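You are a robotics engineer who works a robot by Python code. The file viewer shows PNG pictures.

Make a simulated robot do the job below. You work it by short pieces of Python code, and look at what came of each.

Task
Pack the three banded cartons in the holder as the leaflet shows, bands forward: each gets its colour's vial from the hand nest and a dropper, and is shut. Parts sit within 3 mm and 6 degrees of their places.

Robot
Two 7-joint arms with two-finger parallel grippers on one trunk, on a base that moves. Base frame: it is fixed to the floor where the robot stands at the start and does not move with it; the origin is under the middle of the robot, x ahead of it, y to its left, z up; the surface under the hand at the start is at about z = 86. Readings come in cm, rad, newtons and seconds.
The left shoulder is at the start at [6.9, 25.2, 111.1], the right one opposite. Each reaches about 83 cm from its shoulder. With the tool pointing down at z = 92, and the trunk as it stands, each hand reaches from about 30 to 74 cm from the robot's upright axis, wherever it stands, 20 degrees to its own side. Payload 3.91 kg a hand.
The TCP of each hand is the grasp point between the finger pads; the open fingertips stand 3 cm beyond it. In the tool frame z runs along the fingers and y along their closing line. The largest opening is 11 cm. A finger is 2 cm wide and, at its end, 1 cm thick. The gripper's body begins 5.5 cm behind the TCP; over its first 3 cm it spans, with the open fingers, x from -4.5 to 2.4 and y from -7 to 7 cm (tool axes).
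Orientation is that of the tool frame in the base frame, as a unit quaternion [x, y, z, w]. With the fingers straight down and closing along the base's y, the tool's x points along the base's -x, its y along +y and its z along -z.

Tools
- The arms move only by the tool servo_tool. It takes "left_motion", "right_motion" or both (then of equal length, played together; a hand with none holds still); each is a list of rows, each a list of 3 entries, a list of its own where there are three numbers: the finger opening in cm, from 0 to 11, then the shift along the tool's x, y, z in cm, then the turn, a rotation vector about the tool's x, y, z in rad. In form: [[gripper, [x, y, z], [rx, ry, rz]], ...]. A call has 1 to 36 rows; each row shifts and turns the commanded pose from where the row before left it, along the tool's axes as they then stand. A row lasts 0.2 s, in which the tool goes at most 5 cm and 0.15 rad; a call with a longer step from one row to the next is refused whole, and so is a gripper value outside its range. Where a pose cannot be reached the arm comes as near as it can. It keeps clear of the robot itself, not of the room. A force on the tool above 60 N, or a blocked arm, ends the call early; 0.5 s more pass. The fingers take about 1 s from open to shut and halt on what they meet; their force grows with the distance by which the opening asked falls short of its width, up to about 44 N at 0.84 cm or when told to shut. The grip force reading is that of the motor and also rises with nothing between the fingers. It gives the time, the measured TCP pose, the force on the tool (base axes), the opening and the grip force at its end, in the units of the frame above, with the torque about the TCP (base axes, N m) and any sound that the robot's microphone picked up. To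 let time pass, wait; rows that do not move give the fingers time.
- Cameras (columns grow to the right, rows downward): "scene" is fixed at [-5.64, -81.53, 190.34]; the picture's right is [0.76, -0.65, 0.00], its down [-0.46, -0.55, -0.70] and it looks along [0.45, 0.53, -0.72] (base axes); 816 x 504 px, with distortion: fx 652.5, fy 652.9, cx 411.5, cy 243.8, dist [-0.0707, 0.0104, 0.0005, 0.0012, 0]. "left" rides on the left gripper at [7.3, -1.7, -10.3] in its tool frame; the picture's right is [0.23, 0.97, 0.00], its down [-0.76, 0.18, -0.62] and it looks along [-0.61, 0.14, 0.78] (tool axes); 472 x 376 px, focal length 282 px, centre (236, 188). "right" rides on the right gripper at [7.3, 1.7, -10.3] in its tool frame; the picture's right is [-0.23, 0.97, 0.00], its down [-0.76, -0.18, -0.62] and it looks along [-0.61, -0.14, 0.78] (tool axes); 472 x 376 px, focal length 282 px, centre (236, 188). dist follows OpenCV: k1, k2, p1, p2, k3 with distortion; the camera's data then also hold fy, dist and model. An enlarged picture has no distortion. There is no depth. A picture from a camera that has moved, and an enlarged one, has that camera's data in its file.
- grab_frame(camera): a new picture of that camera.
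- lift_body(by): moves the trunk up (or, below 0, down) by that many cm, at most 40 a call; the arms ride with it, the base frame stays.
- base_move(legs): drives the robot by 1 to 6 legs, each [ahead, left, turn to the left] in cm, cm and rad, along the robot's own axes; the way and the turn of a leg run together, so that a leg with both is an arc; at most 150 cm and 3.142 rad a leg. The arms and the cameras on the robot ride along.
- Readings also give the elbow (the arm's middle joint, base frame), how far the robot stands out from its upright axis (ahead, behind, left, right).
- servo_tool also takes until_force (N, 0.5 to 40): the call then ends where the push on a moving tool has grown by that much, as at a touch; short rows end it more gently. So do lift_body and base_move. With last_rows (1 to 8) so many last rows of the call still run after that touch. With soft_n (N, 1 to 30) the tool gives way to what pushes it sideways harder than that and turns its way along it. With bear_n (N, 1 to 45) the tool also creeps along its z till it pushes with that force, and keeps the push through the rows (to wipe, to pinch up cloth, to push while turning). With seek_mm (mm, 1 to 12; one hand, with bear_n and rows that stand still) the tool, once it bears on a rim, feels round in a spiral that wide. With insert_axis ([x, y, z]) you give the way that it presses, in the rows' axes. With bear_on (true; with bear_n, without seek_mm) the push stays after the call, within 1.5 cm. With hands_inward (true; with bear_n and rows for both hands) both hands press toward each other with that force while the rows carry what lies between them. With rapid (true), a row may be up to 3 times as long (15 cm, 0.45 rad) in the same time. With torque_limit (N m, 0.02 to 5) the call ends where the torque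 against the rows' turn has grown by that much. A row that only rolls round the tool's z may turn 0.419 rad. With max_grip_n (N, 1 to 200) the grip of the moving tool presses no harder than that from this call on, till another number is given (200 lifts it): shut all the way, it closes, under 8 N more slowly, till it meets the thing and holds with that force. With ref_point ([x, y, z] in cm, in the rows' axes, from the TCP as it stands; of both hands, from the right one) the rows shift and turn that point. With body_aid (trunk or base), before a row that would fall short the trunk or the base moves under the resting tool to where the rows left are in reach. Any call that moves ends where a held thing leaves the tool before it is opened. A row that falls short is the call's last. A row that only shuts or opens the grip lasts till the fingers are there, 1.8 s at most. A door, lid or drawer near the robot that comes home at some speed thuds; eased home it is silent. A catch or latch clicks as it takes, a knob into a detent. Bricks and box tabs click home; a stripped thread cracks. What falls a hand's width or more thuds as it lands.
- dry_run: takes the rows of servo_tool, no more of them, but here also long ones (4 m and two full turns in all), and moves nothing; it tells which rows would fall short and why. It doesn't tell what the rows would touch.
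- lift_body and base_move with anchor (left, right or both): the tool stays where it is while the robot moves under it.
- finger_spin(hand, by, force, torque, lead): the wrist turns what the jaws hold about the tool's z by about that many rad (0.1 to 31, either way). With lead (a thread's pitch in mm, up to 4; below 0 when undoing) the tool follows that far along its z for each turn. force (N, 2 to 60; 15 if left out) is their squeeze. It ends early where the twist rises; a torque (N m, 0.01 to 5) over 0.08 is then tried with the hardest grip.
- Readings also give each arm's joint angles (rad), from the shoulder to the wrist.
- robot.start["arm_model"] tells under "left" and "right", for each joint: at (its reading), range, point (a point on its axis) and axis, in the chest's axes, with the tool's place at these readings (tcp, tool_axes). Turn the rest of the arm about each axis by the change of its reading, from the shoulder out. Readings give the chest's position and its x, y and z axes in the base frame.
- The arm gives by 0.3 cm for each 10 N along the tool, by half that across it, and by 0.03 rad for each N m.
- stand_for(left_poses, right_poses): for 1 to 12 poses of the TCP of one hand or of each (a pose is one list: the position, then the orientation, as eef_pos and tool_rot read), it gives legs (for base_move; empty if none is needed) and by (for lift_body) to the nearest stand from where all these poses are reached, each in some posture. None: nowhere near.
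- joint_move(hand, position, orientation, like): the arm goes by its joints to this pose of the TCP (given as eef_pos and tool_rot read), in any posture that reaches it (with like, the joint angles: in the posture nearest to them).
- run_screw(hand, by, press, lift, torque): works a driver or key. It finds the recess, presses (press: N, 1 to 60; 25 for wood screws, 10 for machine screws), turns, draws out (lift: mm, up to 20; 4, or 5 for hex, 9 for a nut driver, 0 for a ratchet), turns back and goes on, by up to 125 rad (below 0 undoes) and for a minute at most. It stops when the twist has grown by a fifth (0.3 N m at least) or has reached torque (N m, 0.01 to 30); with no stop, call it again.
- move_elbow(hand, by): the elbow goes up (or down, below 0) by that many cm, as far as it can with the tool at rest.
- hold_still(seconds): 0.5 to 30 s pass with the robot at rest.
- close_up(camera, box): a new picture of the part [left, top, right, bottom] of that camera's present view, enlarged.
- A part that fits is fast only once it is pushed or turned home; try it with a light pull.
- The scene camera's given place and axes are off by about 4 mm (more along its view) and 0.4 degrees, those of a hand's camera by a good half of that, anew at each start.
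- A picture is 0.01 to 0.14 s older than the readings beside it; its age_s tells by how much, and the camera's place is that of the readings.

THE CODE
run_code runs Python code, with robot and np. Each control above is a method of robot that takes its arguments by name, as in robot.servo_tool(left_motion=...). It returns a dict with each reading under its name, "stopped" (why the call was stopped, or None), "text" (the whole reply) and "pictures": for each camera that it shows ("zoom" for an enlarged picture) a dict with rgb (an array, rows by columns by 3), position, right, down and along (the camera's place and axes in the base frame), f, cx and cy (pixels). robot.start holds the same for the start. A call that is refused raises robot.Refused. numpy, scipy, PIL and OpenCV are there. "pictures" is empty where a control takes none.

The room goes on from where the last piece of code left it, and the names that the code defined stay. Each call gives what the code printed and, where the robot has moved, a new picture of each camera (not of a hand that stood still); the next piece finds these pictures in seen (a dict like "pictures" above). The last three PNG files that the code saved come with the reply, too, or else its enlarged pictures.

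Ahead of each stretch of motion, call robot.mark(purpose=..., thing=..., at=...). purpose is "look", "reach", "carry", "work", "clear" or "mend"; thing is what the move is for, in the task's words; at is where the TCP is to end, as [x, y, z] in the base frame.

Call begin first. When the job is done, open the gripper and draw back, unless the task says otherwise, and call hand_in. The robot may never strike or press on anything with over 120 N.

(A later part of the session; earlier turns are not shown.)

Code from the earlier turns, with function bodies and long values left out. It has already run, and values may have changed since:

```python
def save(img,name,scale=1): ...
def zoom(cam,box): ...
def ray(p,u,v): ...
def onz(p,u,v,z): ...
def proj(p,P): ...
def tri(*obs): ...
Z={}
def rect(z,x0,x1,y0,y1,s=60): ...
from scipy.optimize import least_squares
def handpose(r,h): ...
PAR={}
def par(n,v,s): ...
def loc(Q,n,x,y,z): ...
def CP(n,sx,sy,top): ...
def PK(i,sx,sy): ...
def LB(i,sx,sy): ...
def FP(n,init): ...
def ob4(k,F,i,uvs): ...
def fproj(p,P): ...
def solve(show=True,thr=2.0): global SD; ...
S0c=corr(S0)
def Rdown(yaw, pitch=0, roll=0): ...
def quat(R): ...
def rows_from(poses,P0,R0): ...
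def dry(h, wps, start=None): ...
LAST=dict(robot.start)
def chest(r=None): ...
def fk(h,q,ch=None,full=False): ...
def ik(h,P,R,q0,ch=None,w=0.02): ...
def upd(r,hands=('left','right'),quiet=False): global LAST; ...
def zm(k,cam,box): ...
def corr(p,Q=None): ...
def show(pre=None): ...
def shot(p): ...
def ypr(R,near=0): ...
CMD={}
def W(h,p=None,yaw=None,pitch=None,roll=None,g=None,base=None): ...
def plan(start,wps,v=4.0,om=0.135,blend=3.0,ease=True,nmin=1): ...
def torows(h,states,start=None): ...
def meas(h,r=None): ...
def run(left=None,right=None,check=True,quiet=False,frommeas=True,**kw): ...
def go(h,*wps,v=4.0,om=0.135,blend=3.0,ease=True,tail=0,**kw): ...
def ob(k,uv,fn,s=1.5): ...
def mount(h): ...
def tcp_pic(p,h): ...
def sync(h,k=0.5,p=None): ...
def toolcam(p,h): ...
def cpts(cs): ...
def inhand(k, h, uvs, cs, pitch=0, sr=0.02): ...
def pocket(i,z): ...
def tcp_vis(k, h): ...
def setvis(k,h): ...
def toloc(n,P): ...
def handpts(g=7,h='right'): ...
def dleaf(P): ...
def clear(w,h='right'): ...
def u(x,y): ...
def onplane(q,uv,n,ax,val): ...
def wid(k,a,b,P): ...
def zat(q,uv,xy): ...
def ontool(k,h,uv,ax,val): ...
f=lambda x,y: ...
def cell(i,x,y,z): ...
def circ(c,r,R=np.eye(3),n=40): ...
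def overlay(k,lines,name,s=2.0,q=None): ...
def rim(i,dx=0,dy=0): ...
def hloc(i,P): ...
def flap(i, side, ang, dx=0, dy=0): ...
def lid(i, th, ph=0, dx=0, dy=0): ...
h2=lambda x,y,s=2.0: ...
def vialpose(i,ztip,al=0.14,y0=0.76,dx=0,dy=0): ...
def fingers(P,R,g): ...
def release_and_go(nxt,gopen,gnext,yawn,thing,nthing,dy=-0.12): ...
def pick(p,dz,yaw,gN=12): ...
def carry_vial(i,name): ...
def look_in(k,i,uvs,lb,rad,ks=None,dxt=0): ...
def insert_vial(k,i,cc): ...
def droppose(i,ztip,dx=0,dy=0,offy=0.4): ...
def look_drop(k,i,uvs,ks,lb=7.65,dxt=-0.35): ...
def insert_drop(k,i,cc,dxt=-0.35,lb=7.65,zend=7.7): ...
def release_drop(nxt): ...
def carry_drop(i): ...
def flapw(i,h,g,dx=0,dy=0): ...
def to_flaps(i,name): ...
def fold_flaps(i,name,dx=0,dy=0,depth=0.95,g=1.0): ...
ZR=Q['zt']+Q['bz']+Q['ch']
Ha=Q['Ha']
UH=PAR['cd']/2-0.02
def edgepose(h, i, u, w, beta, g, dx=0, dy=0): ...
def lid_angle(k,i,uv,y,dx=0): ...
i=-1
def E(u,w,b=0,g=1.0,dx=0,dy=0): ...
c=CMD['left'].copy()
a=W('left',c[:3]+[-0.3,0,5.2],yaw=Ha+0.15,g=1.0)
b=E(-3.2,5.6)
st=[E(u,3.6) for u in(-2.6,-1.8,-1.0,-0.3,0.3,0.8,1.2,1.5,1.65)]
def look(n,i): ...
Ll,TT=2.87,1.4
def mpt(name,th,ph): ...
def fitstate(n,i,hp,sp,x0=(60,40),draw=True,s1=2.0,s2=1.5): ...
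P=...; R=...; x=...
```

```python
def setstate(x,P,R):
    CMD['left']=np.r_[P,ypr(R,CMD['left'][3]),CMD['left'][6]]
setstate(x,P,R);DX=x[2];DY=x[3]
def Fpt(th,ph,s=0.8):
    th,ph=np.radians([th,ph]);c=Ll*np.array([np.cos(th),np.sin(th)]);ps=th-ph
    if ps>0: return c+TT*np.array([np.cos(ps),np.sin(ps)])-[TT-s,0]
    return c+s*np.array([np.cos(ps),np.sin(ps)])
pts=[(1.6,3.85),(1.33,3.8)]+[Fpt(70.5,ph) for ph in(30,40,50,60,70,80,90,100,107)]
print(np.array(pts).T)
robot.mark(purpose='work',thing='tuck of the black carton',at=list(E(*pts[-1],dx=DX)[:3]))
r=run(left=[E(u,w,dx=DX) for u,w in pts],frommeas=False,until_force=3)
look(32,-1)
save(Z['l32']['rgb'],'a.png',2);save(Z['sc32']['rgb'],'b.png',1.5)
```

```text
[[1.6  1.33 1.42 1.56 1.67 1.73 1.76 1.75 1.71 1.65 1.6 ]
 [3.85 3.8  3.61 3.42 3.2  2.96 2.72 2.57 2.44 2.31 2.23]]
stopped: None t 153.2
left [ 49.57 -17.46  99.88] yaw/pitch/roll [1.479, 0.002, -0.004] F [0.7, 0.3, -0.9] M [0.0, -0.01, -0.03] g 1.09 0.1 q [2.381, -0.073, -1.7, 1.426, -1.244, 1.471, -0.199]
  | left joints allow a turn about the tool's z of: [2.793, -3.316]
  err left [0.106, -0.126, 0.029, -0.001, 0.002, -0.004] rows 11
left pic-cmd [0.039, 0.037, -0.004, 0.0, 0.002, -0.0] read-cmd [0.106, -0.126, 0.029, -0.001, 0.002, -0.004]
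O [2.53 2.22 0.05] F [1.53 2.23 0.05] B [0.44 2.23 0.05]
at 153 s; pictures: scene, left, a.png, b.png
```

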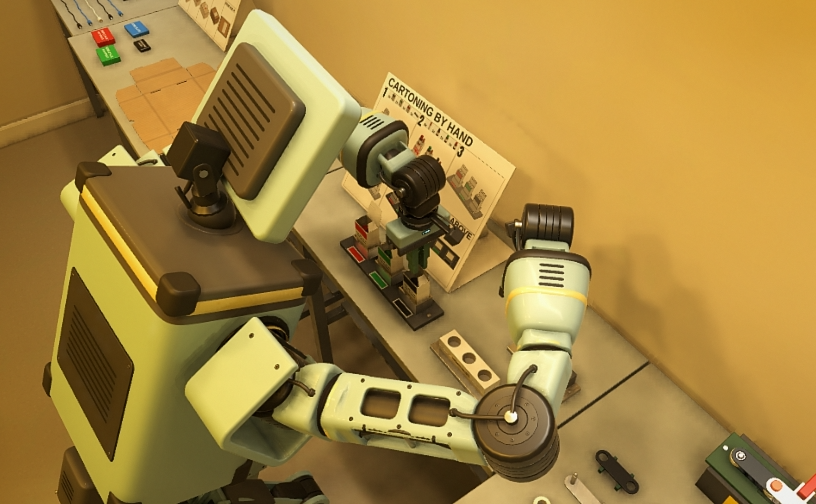

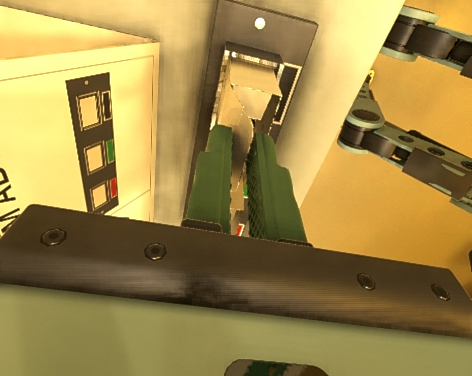

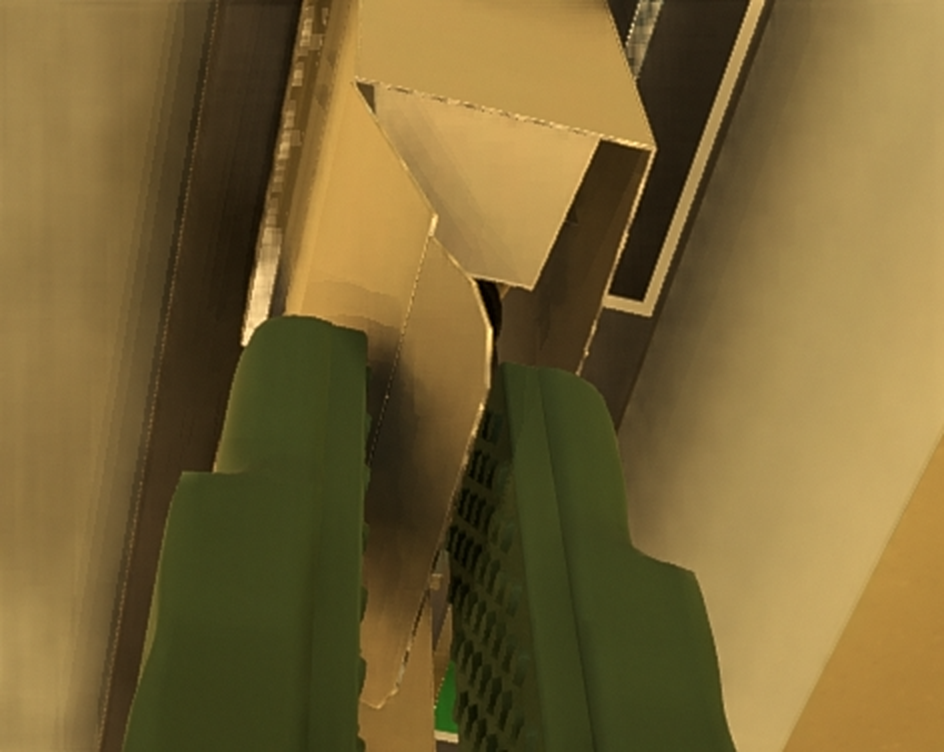

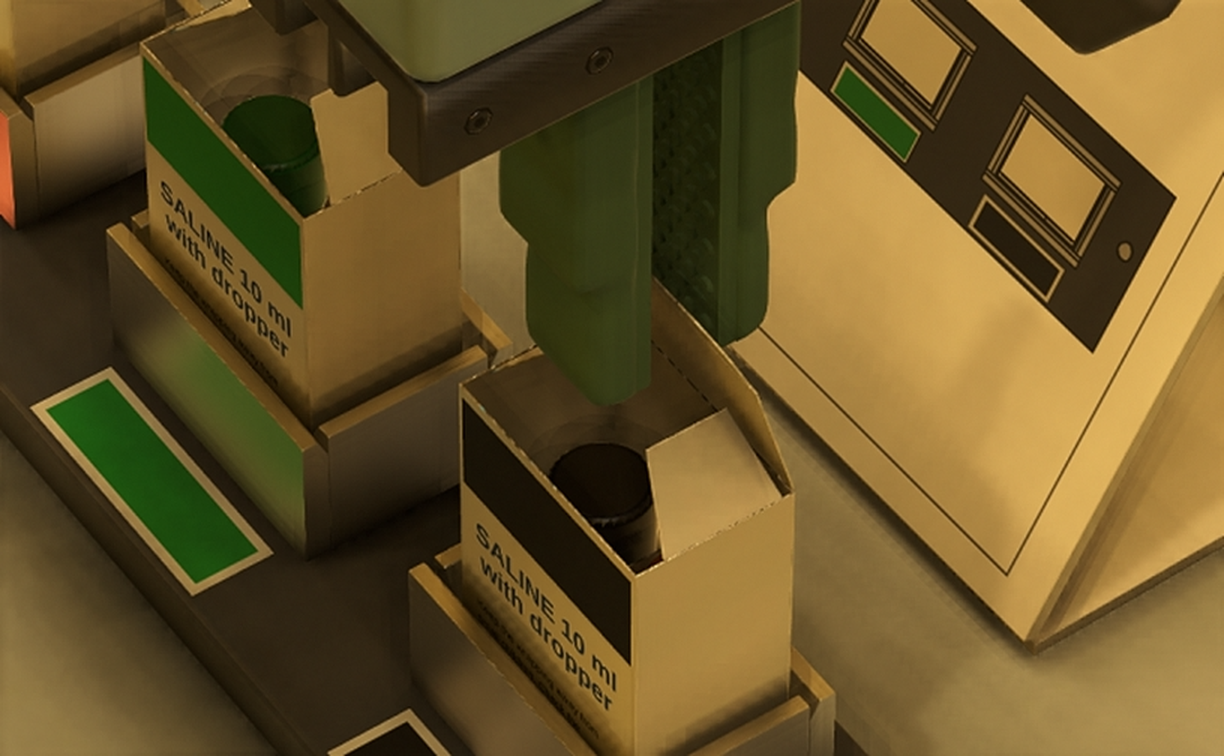

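```python
x,P,R=fitstate(32,-1,{'hn':(355,79),'fn':(655,148),'cn':(436,216),'t0':(432,236),'t1':(473,280),'t2':(492,330),'t3':(488,388)},{'fn':(635,574),'hn':(794,491),'ff':(461,385),'cn':(760,402)},x0=(75,100))
```

```text
theta 75.7 phi 10.0 psi 65.8 carton [ 0.04 -0.04 -0.  ] cam [-0.07 -0.06 -0.08] res 3.9
O [2.63 2.14] F [1.63 2.14] B [0.54 2.14] cn [0.71 2.78] t3 [1.28 4.06]
at 153 s; pictures: a.png, b.png
```

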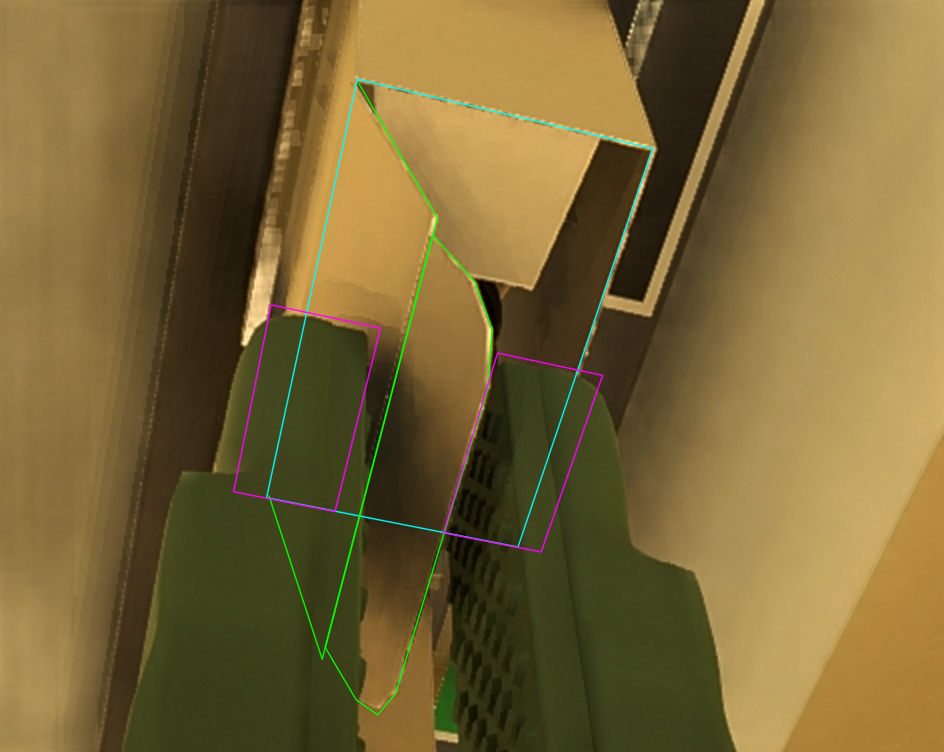

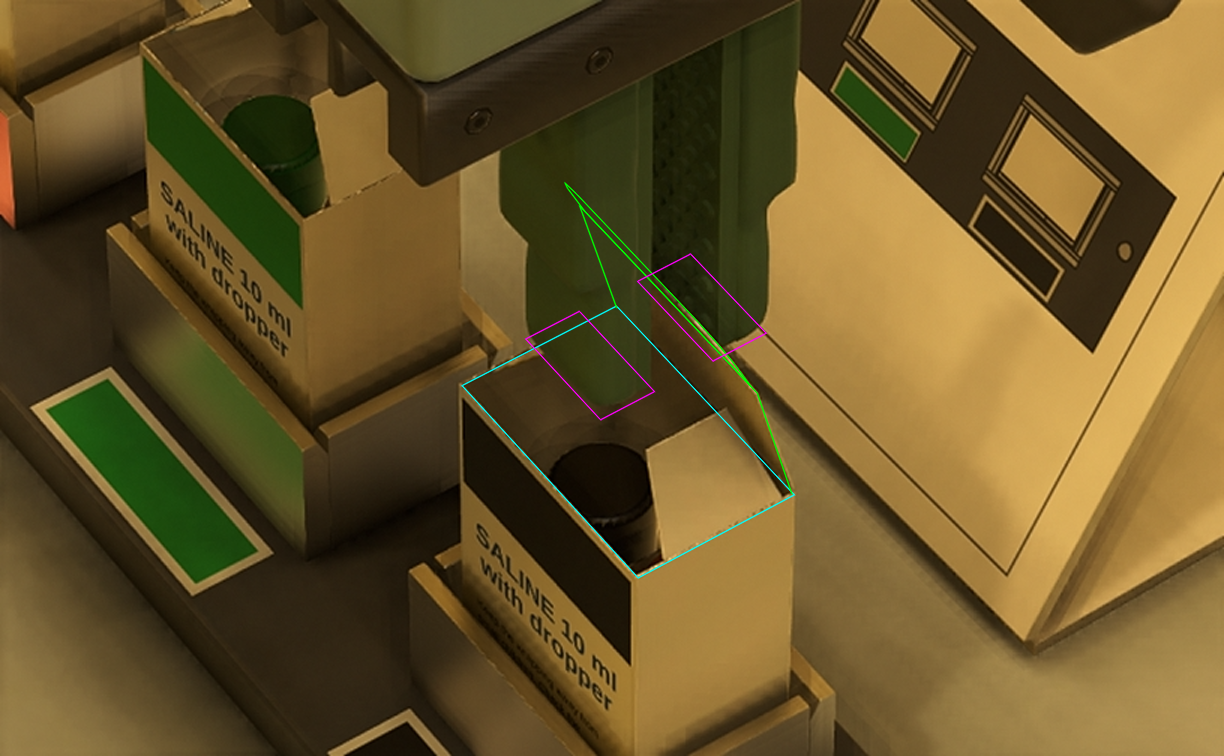

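```python
setstate(x,P,R);DX=0.06
robot.mark(purpose='mend',thing='tuck of the black carton',at=list(E(1.65,2.85,dx=DX)[:3]))
pts=[(1.7,3.2),(1.6,4.2),(1.0,4.6),(0.1,4.5),(-0.25,4.0),(-0.1,3.6),(0.3,3.5),(0.65,3.4),(0.95,3.27),(1.2,3.12),(1.42,2.98),(1.6,2.88)]
r=run(left=[E(u,w,dx=DX) for u,w in pts],frommeas=False,until_force=3)
look(33,-1)
save(Z['l33']['rgb'],'a.png',2);save(Z['sc33']['rgb'],'b.png',1.5)
```

```text
stopped: None t 156.9
left [ 49.58 -17.33 100.6 ] yaw/pitch/roll [1.48, -0.004, 0.004] F [0.1, 0.1, -0.3] M [-0.02, 0.05, -0.02] g 1.09 0.0 q [2.384, -0.068, -1.682, 1.421, -1.239, 1.485, -0.204]
  | left joints allow a turn about the tool's z of: [2.793, -3.316]
  err left [0.132, 0.003, 0.099, 0.001, -0.004, 0.004] rows 12
left pic-cmd [0.235, 0.075, 0.036, -0.003, -0.005, 0.002] read-cmd [0.132, 0.003, 0.099, 0.001, -0.004, 0.004]
O [2.36 2.92 0.09] F [1.36 2.92 0.08] B [0.27 2.91 0.08]
at 157 s; pictures: scene, left, a.png, b.png
```

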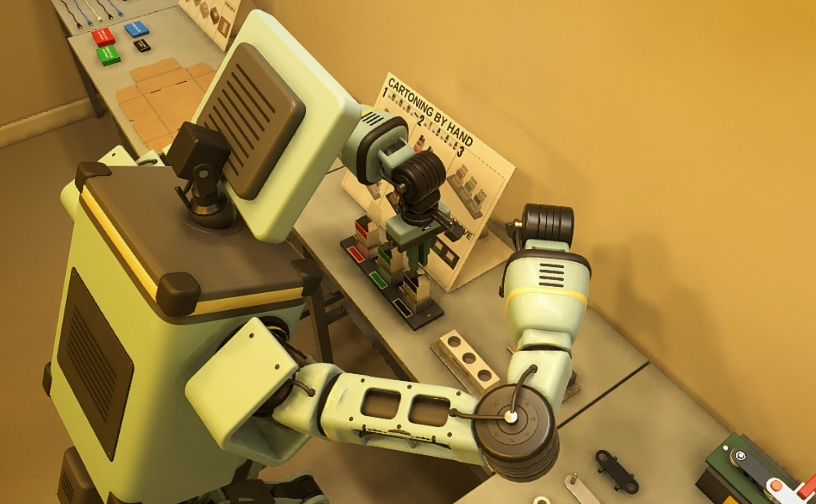

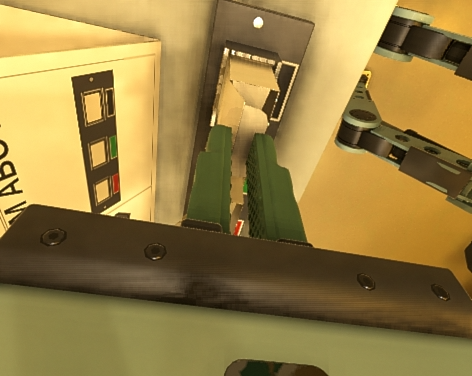

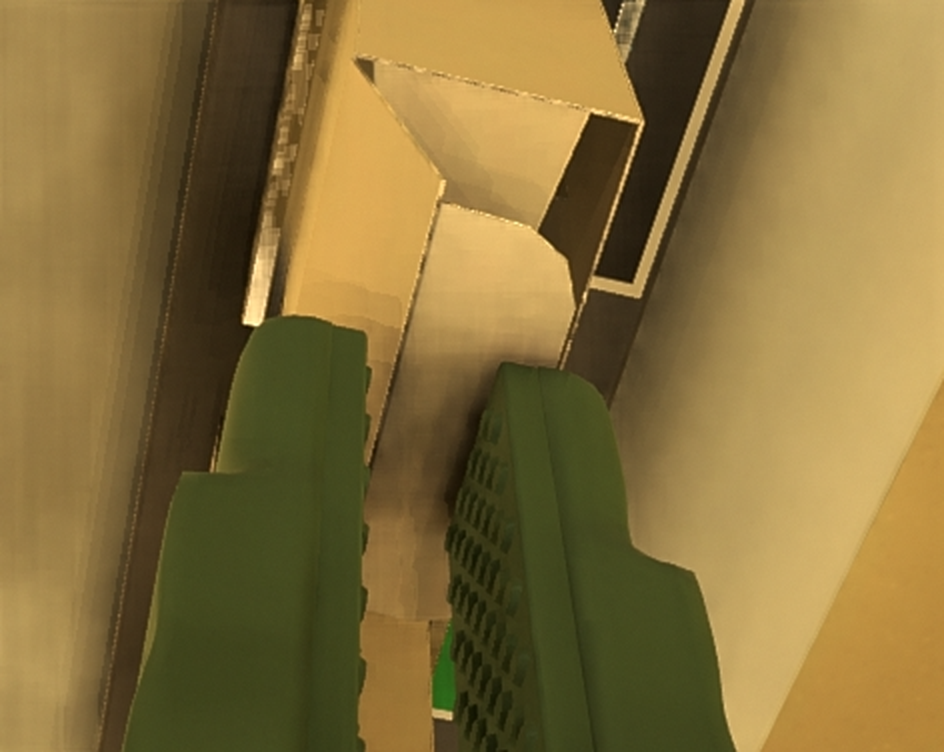

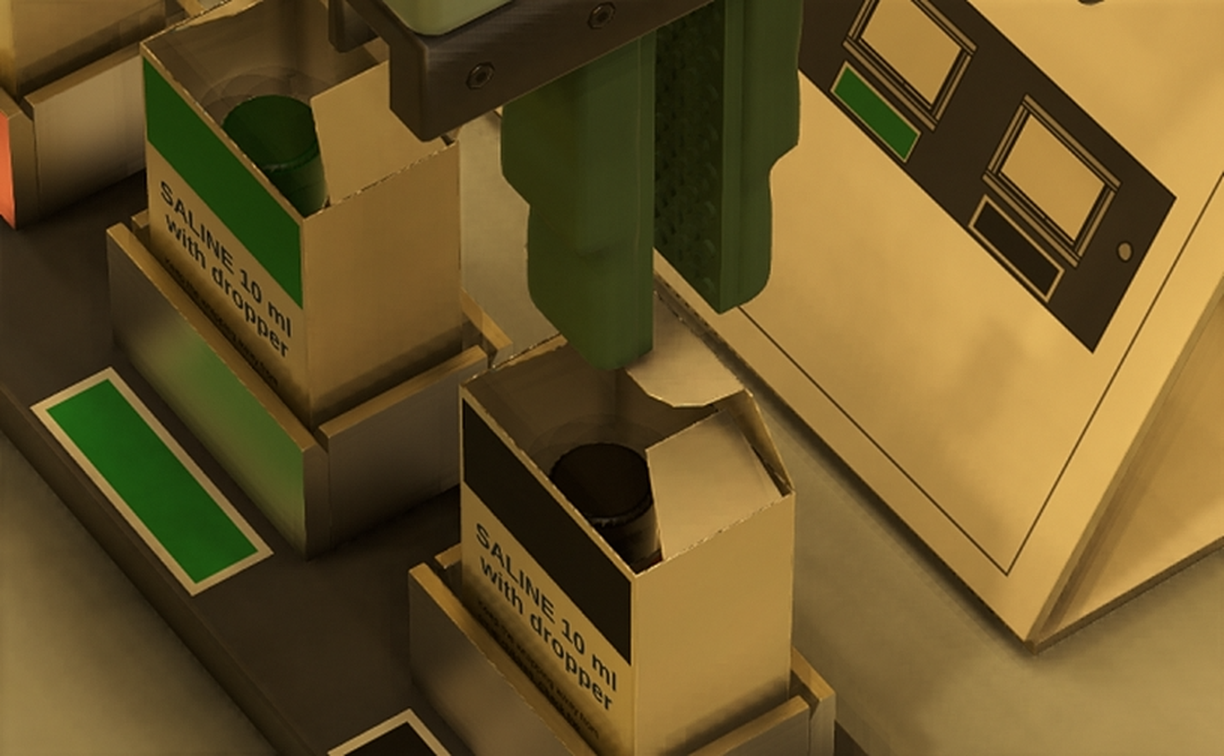

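```python
x,P,R=fitstate(33,-1,{'hn':(355,57),'fn':(643,122),'cn':(445,181),'t0':(441,201),'t1':(531,225),'t2':(566,258),'t3':(577,306)},{'fn':(635,574),'hn':(794,491),'ff':(461,385),'cn':(749,392),'t1':(700,406),'t2':(668,405),'t3':(637,385)},x0=(72,65))
```

```text
theta 73.5 phi 63.2 psi 10.4 carton [ 0.06  0.07 -0.03] cam [-0.2   0.01  0.  ] res 3.4
O [2.62 2.95] F [1.62 2.95] B [0.53 2.95] cn [0.81 2.75] t3 [2.19 3.  ]
at 157 s; pictures: a.png, b.png
```

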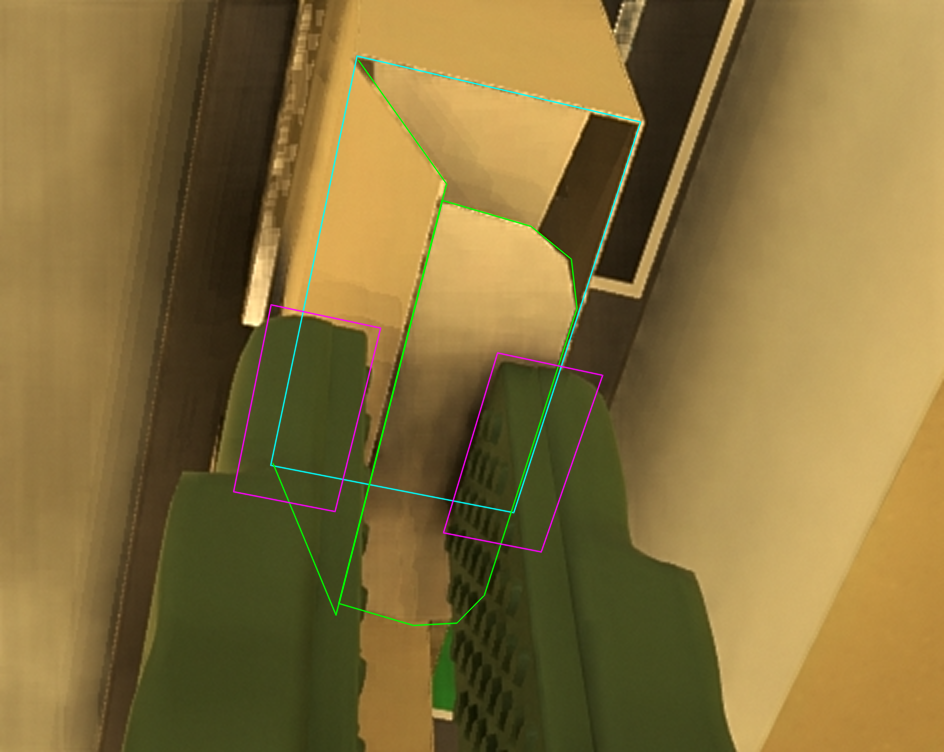

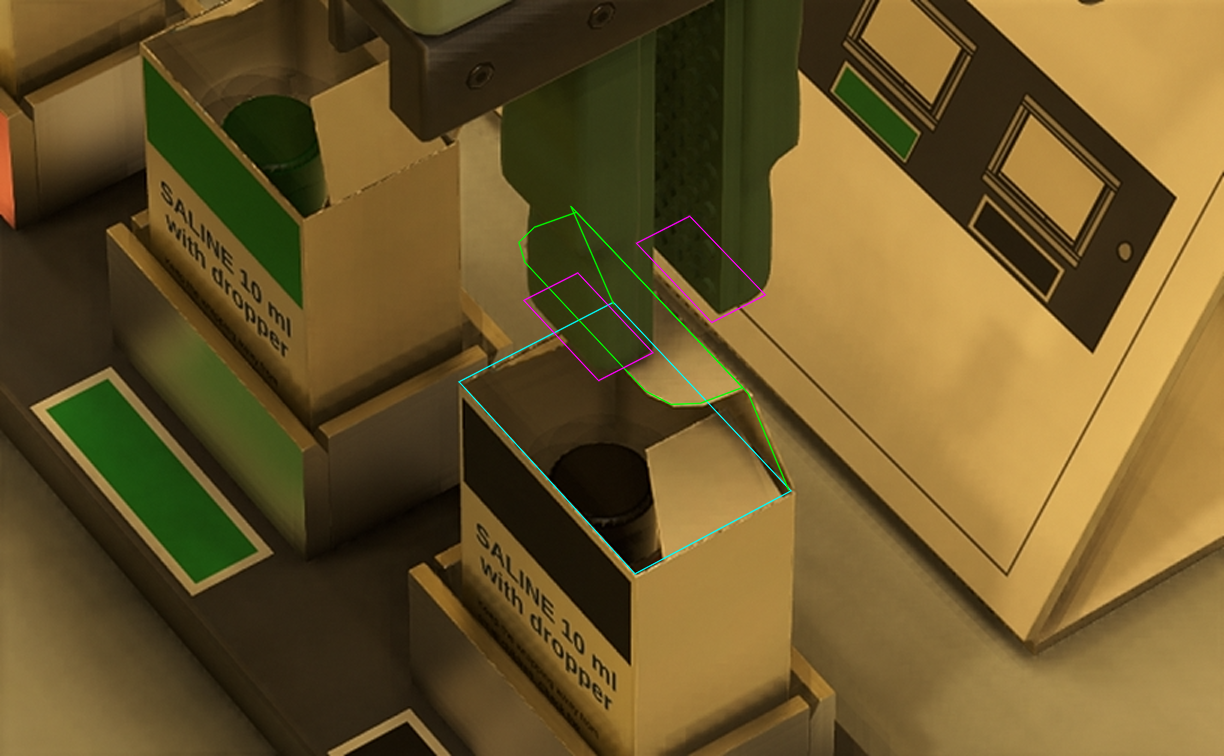

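```python
setstate(x,P,R);DX=x[2]
pts=[Fpt(th,ph) for th,ph in((72.5,73),(71,83),(70,93),(69,102),(68,110))]
print(np.array(pts).T)
robot.mark(purpose='work',thing='tuck of the black carton',at=list(E(*pts[-1],dx=DX)[:3]))
r=run(left=[E(u,w,dx=DX) for u,w in pts],frommeas=False,until_force=3)
look(34,-1)
save(Z['l34']['rgb'],'a.png',2);save(Z['sc34']['rgb'],'b.png',1.5)
```

```text
[[1.66 1.72 1.72 1.7  1.67]
 [2.73 2.55 2.38 2.24 2.13]]
stopped: None t 158.4
left [ 49.27 -17.5   99.75] yaw/pitch/roll [1.48, 0.0, -0.003] F [-0.2, 0.6, -0.7] M [0.0, -0.01, -0.01] g 1.09 0.1 q [2.375, -0.075, -1.695, 1.429, -1.253, 1.475, -0.194]
  | left joints allow a turn about the tool's z of: [2.793, -3.316]
  err left [-0.106, -0.174, 0.003, 0.001, 0.0, -0.003] rows 5
left pic-cmd [-0.064, 0.072, 0.001, 0.0, 0.003, -0.001] read-cmd [-0.106, -0.174, 0.003, 0.001, 0.0, -0.003]
O [2.72 2.13 0.07] F [1.72 2.13 0.07] B [0.63 2.13 0.07]
at 159 s; pictures: scene, left, a.png, b.png
```

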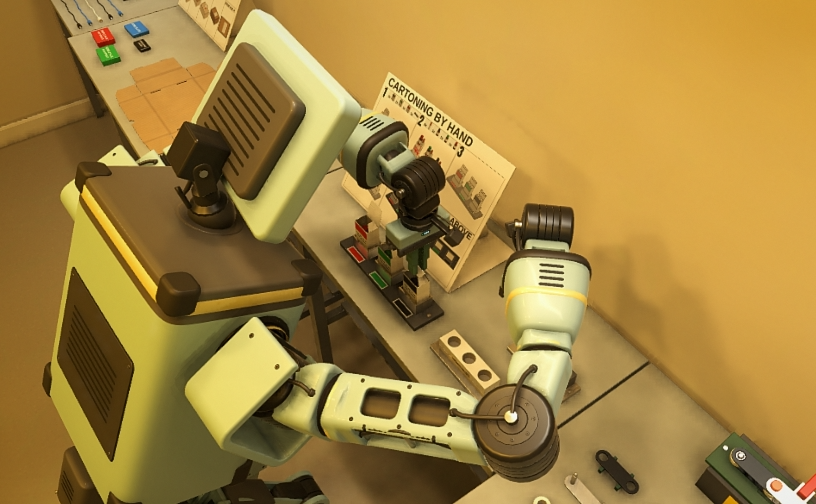

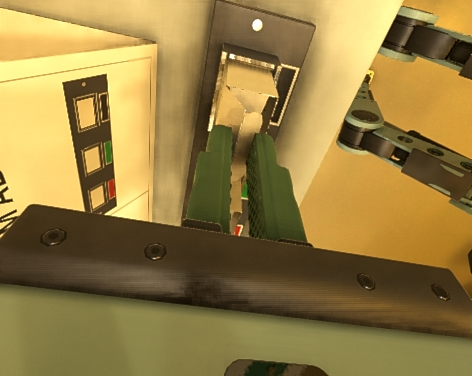

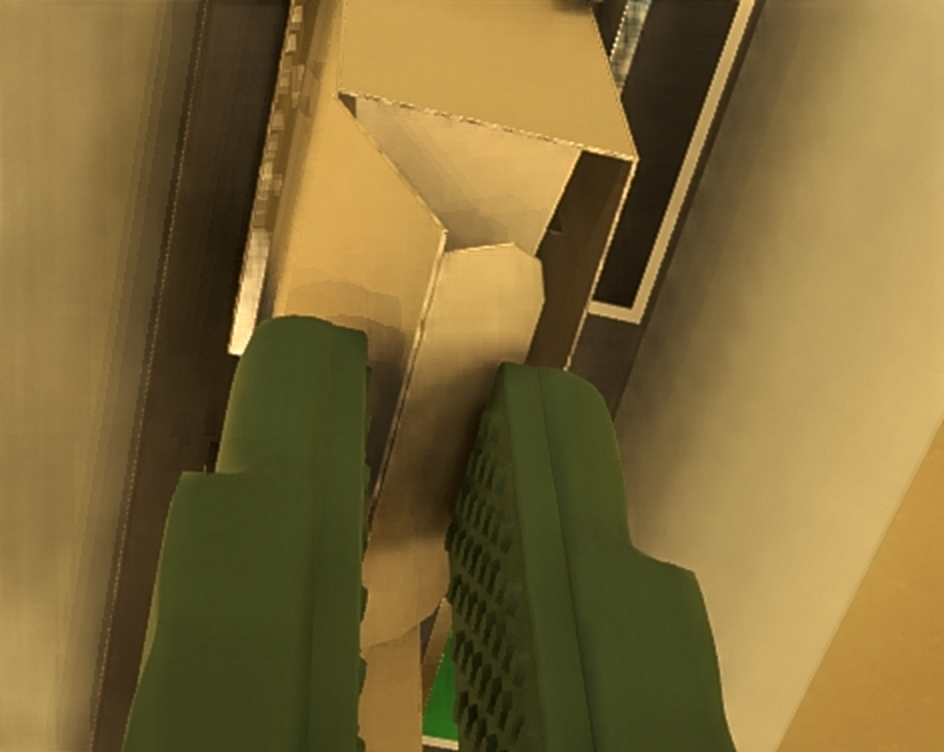

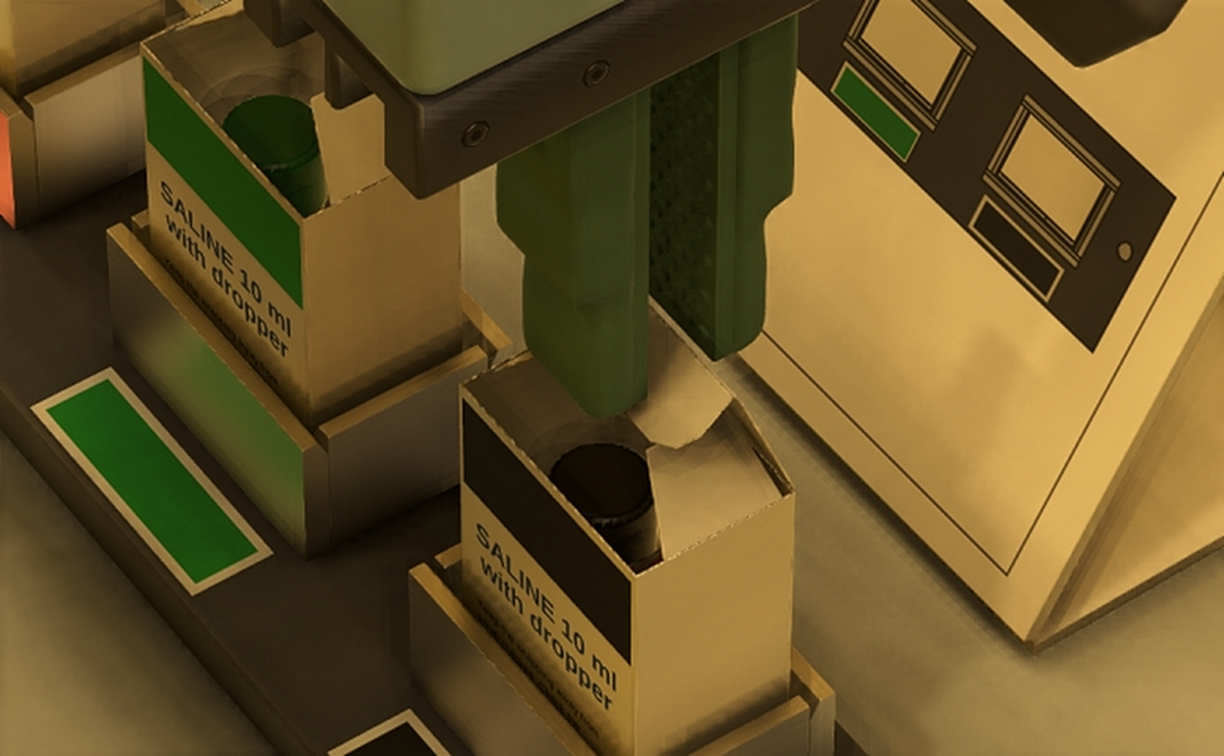

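```python
x,P,R=fitstate(34,-1,{'hn':(337,92),'fn':(637,159),'cn':(446,233),'t0':(442,253),'t1':(513,243),'t2':(540,260),'t3':(544,300)},{'fn':(635,574),'hn':(794,491),'ff':(461,385),'cn':(735,396),'t1':(700,437),'t2':(678,448),'t3':(650,440)},x0=(68,105))
```

```text
theta 70.1 phi 108.5 psi -38.4 carton [ 0.04  0.03 -0.  ] cam [-0.03 -0.13 -0.09] res 2.3
O [2.78 2.03] F [1.78 2.03] B [0.69 2.04] cn [0.98 2.7 ] t3 [2.07 1.83]
at 159 s; pictures: a.png, b.png
```

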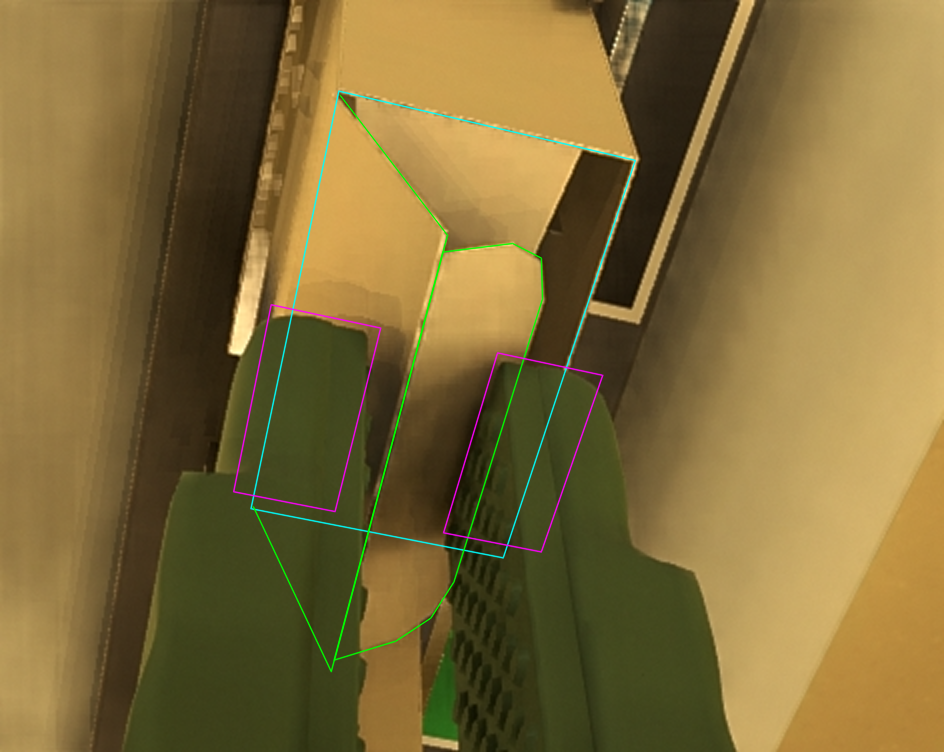

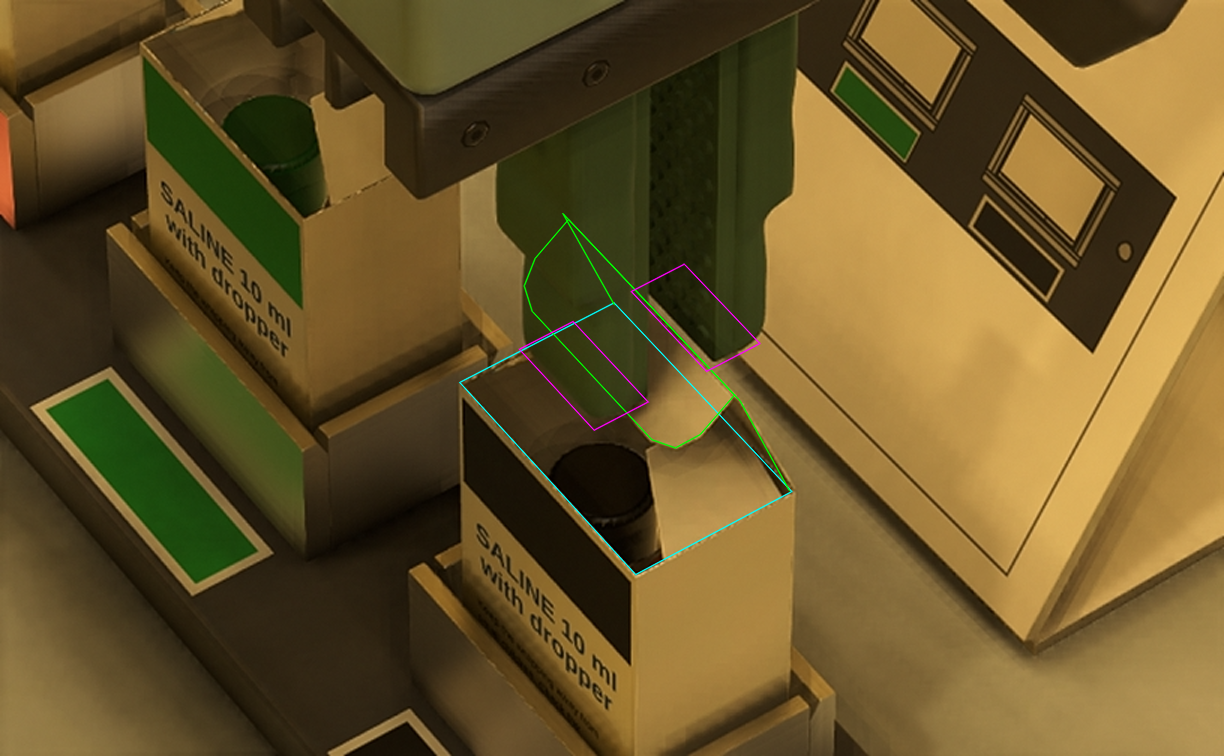

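```python
setstate(x,P,R);DX=x[2];G=1.09
def vdie(th,ph,gmin=38):
    gam=max(th,gmin);beta=gam-th
    s=G*np.sin(np.radians(gam))/np.sin(np.radians(ph))
    t,p=np.radians([th,ph]);F=Ll*np.array([np.cos(t),np.sin(t)])+s*np.array([np.cos(t-p),np.sin(t-p)])
    return F[0],F[1],beta
pts=[vdie(th,ph) for th,ph in((67,110),(63,111),(59,112),(54,112),(49,113),(44,114),(40,114))]
print(np.array(pts).T)
robot.mark(purpose='work',thing='lid of the black carton',at=list(E(2.9,0.0,dx=DX)[:3]))
r=run(left=[E(u,w,b,dx=DX) for u,w,b in pts],frommeas=False,until_force=4)
look(35,-1)
save(Z['l35']['rgb'],'a.png',2);save(Z['sc35']['rgb'],'b.png',1.5)
```

```text
[[1.9  2.   2.08 2.19 2.27 2.35 2.41]
 [1.91 1.78 1.66 1.52 1.36 1.21 1.11]
 [0.   0.   0.   0.   0.   0.   0.  ]]
stopped: stopped in row 4 (left hand): the force on the tool changed by as much as was asked; the commanded pose now lies on the row's line, as far along as the tool got t 159.7
left [ 49.04 -17.34  99.5 ] yaw/pitch/roll [1.482, -0.003, -0.0] F [-0.4, 0.1, -0.3] M [0.03, -0.04, 0.02] g 2.44 0.1 q [2.374, -0.066, -1.693, 1.443, -1.255, 1.47, -0.185]
  | left joints allow a turn about the tool's z of: [2.793, -3.316]
  | heard: thud
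  | stopped in row 4 (left hand): the force on the tool changed by as much as was asked; the commanded pose now lies on the row's line, as far along as the tool got
  err left [0.415, -0.082, 0.771, 0.002, -0.003, -0.0] rows 7
left pic-cmd [0.281, 0.021, 0.307, 0.002, -0.003, -0.008] read-cmd [0.0, 0.0, 0.0, 0.0, 0.0, 0.0]
O [ 3.36  2.17 -0.02] F [ 2.36  2.18 -0.02] B [-0.08  2.2  -0.01]
at 160 s; pictures: scene, a.png, b.png
```

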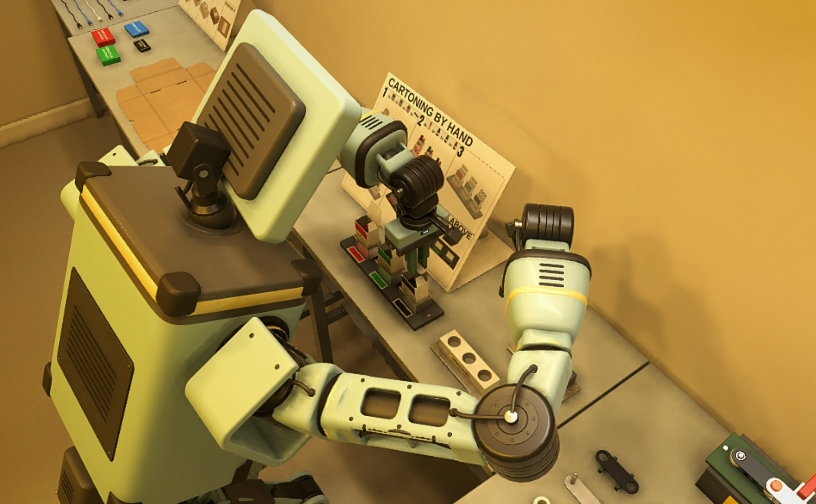

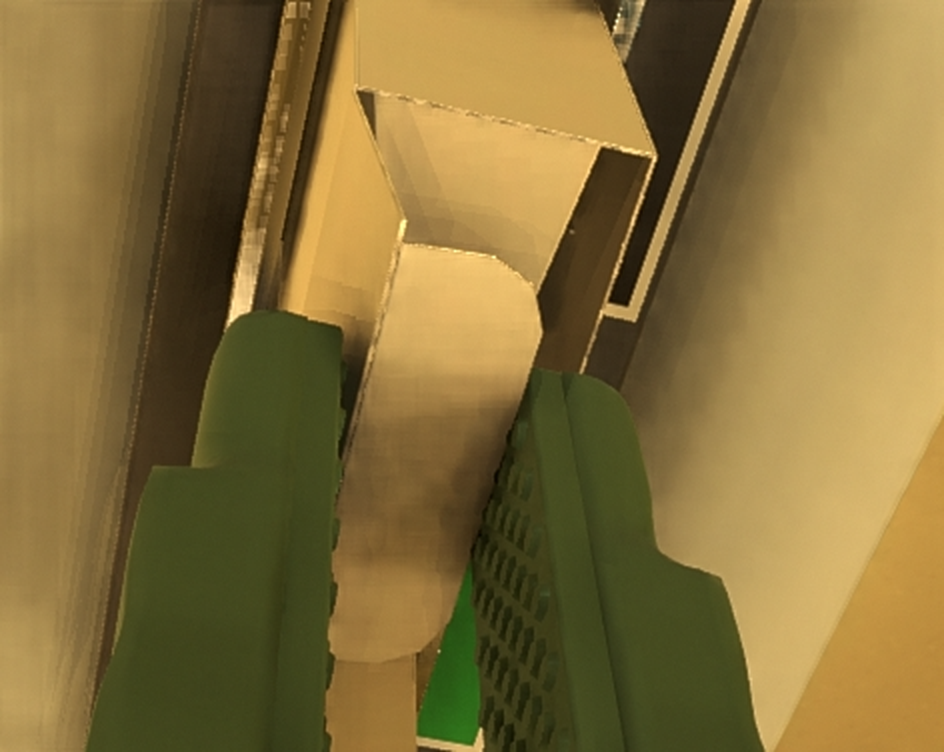

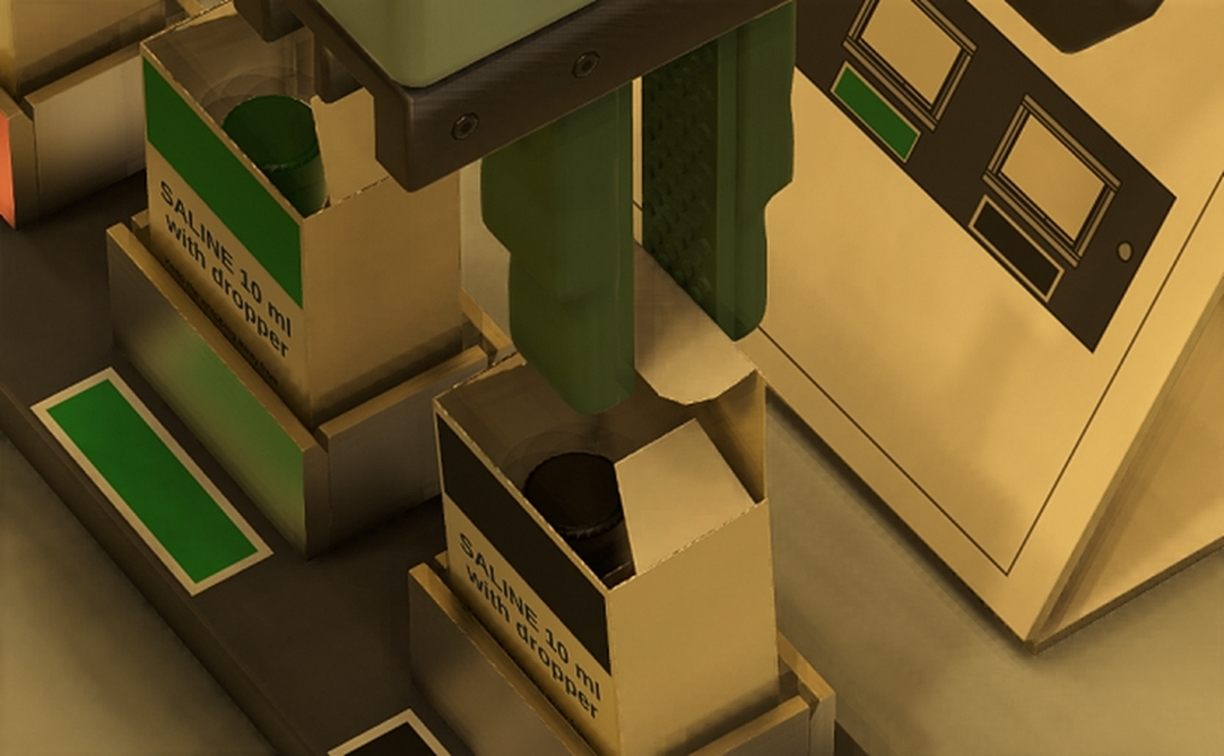

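```python
look(36,-1)
save(Z['l36']['rgb'],'a.png',2);save(Z['sc36']['rgb'],'b.png',1.5)
zm('scx','scene',[385,255,450,330]);save(Z['scx']['rgb'],'c.png',1.5)
```

```text
left pic-cmd [0.281, 0.021, 0.307, 0.002, -0.003, -0.008] read-cmd [0.0, 0.0, 0.0, 0.0, 0.0, 0.0]
O [ 3.36  2.17 -0.02] F [ 2.36  2.18 -0.02] B [-0.08  2.2  -0.01]
at 160 s; pictures: a.png, b.png, c.png
```

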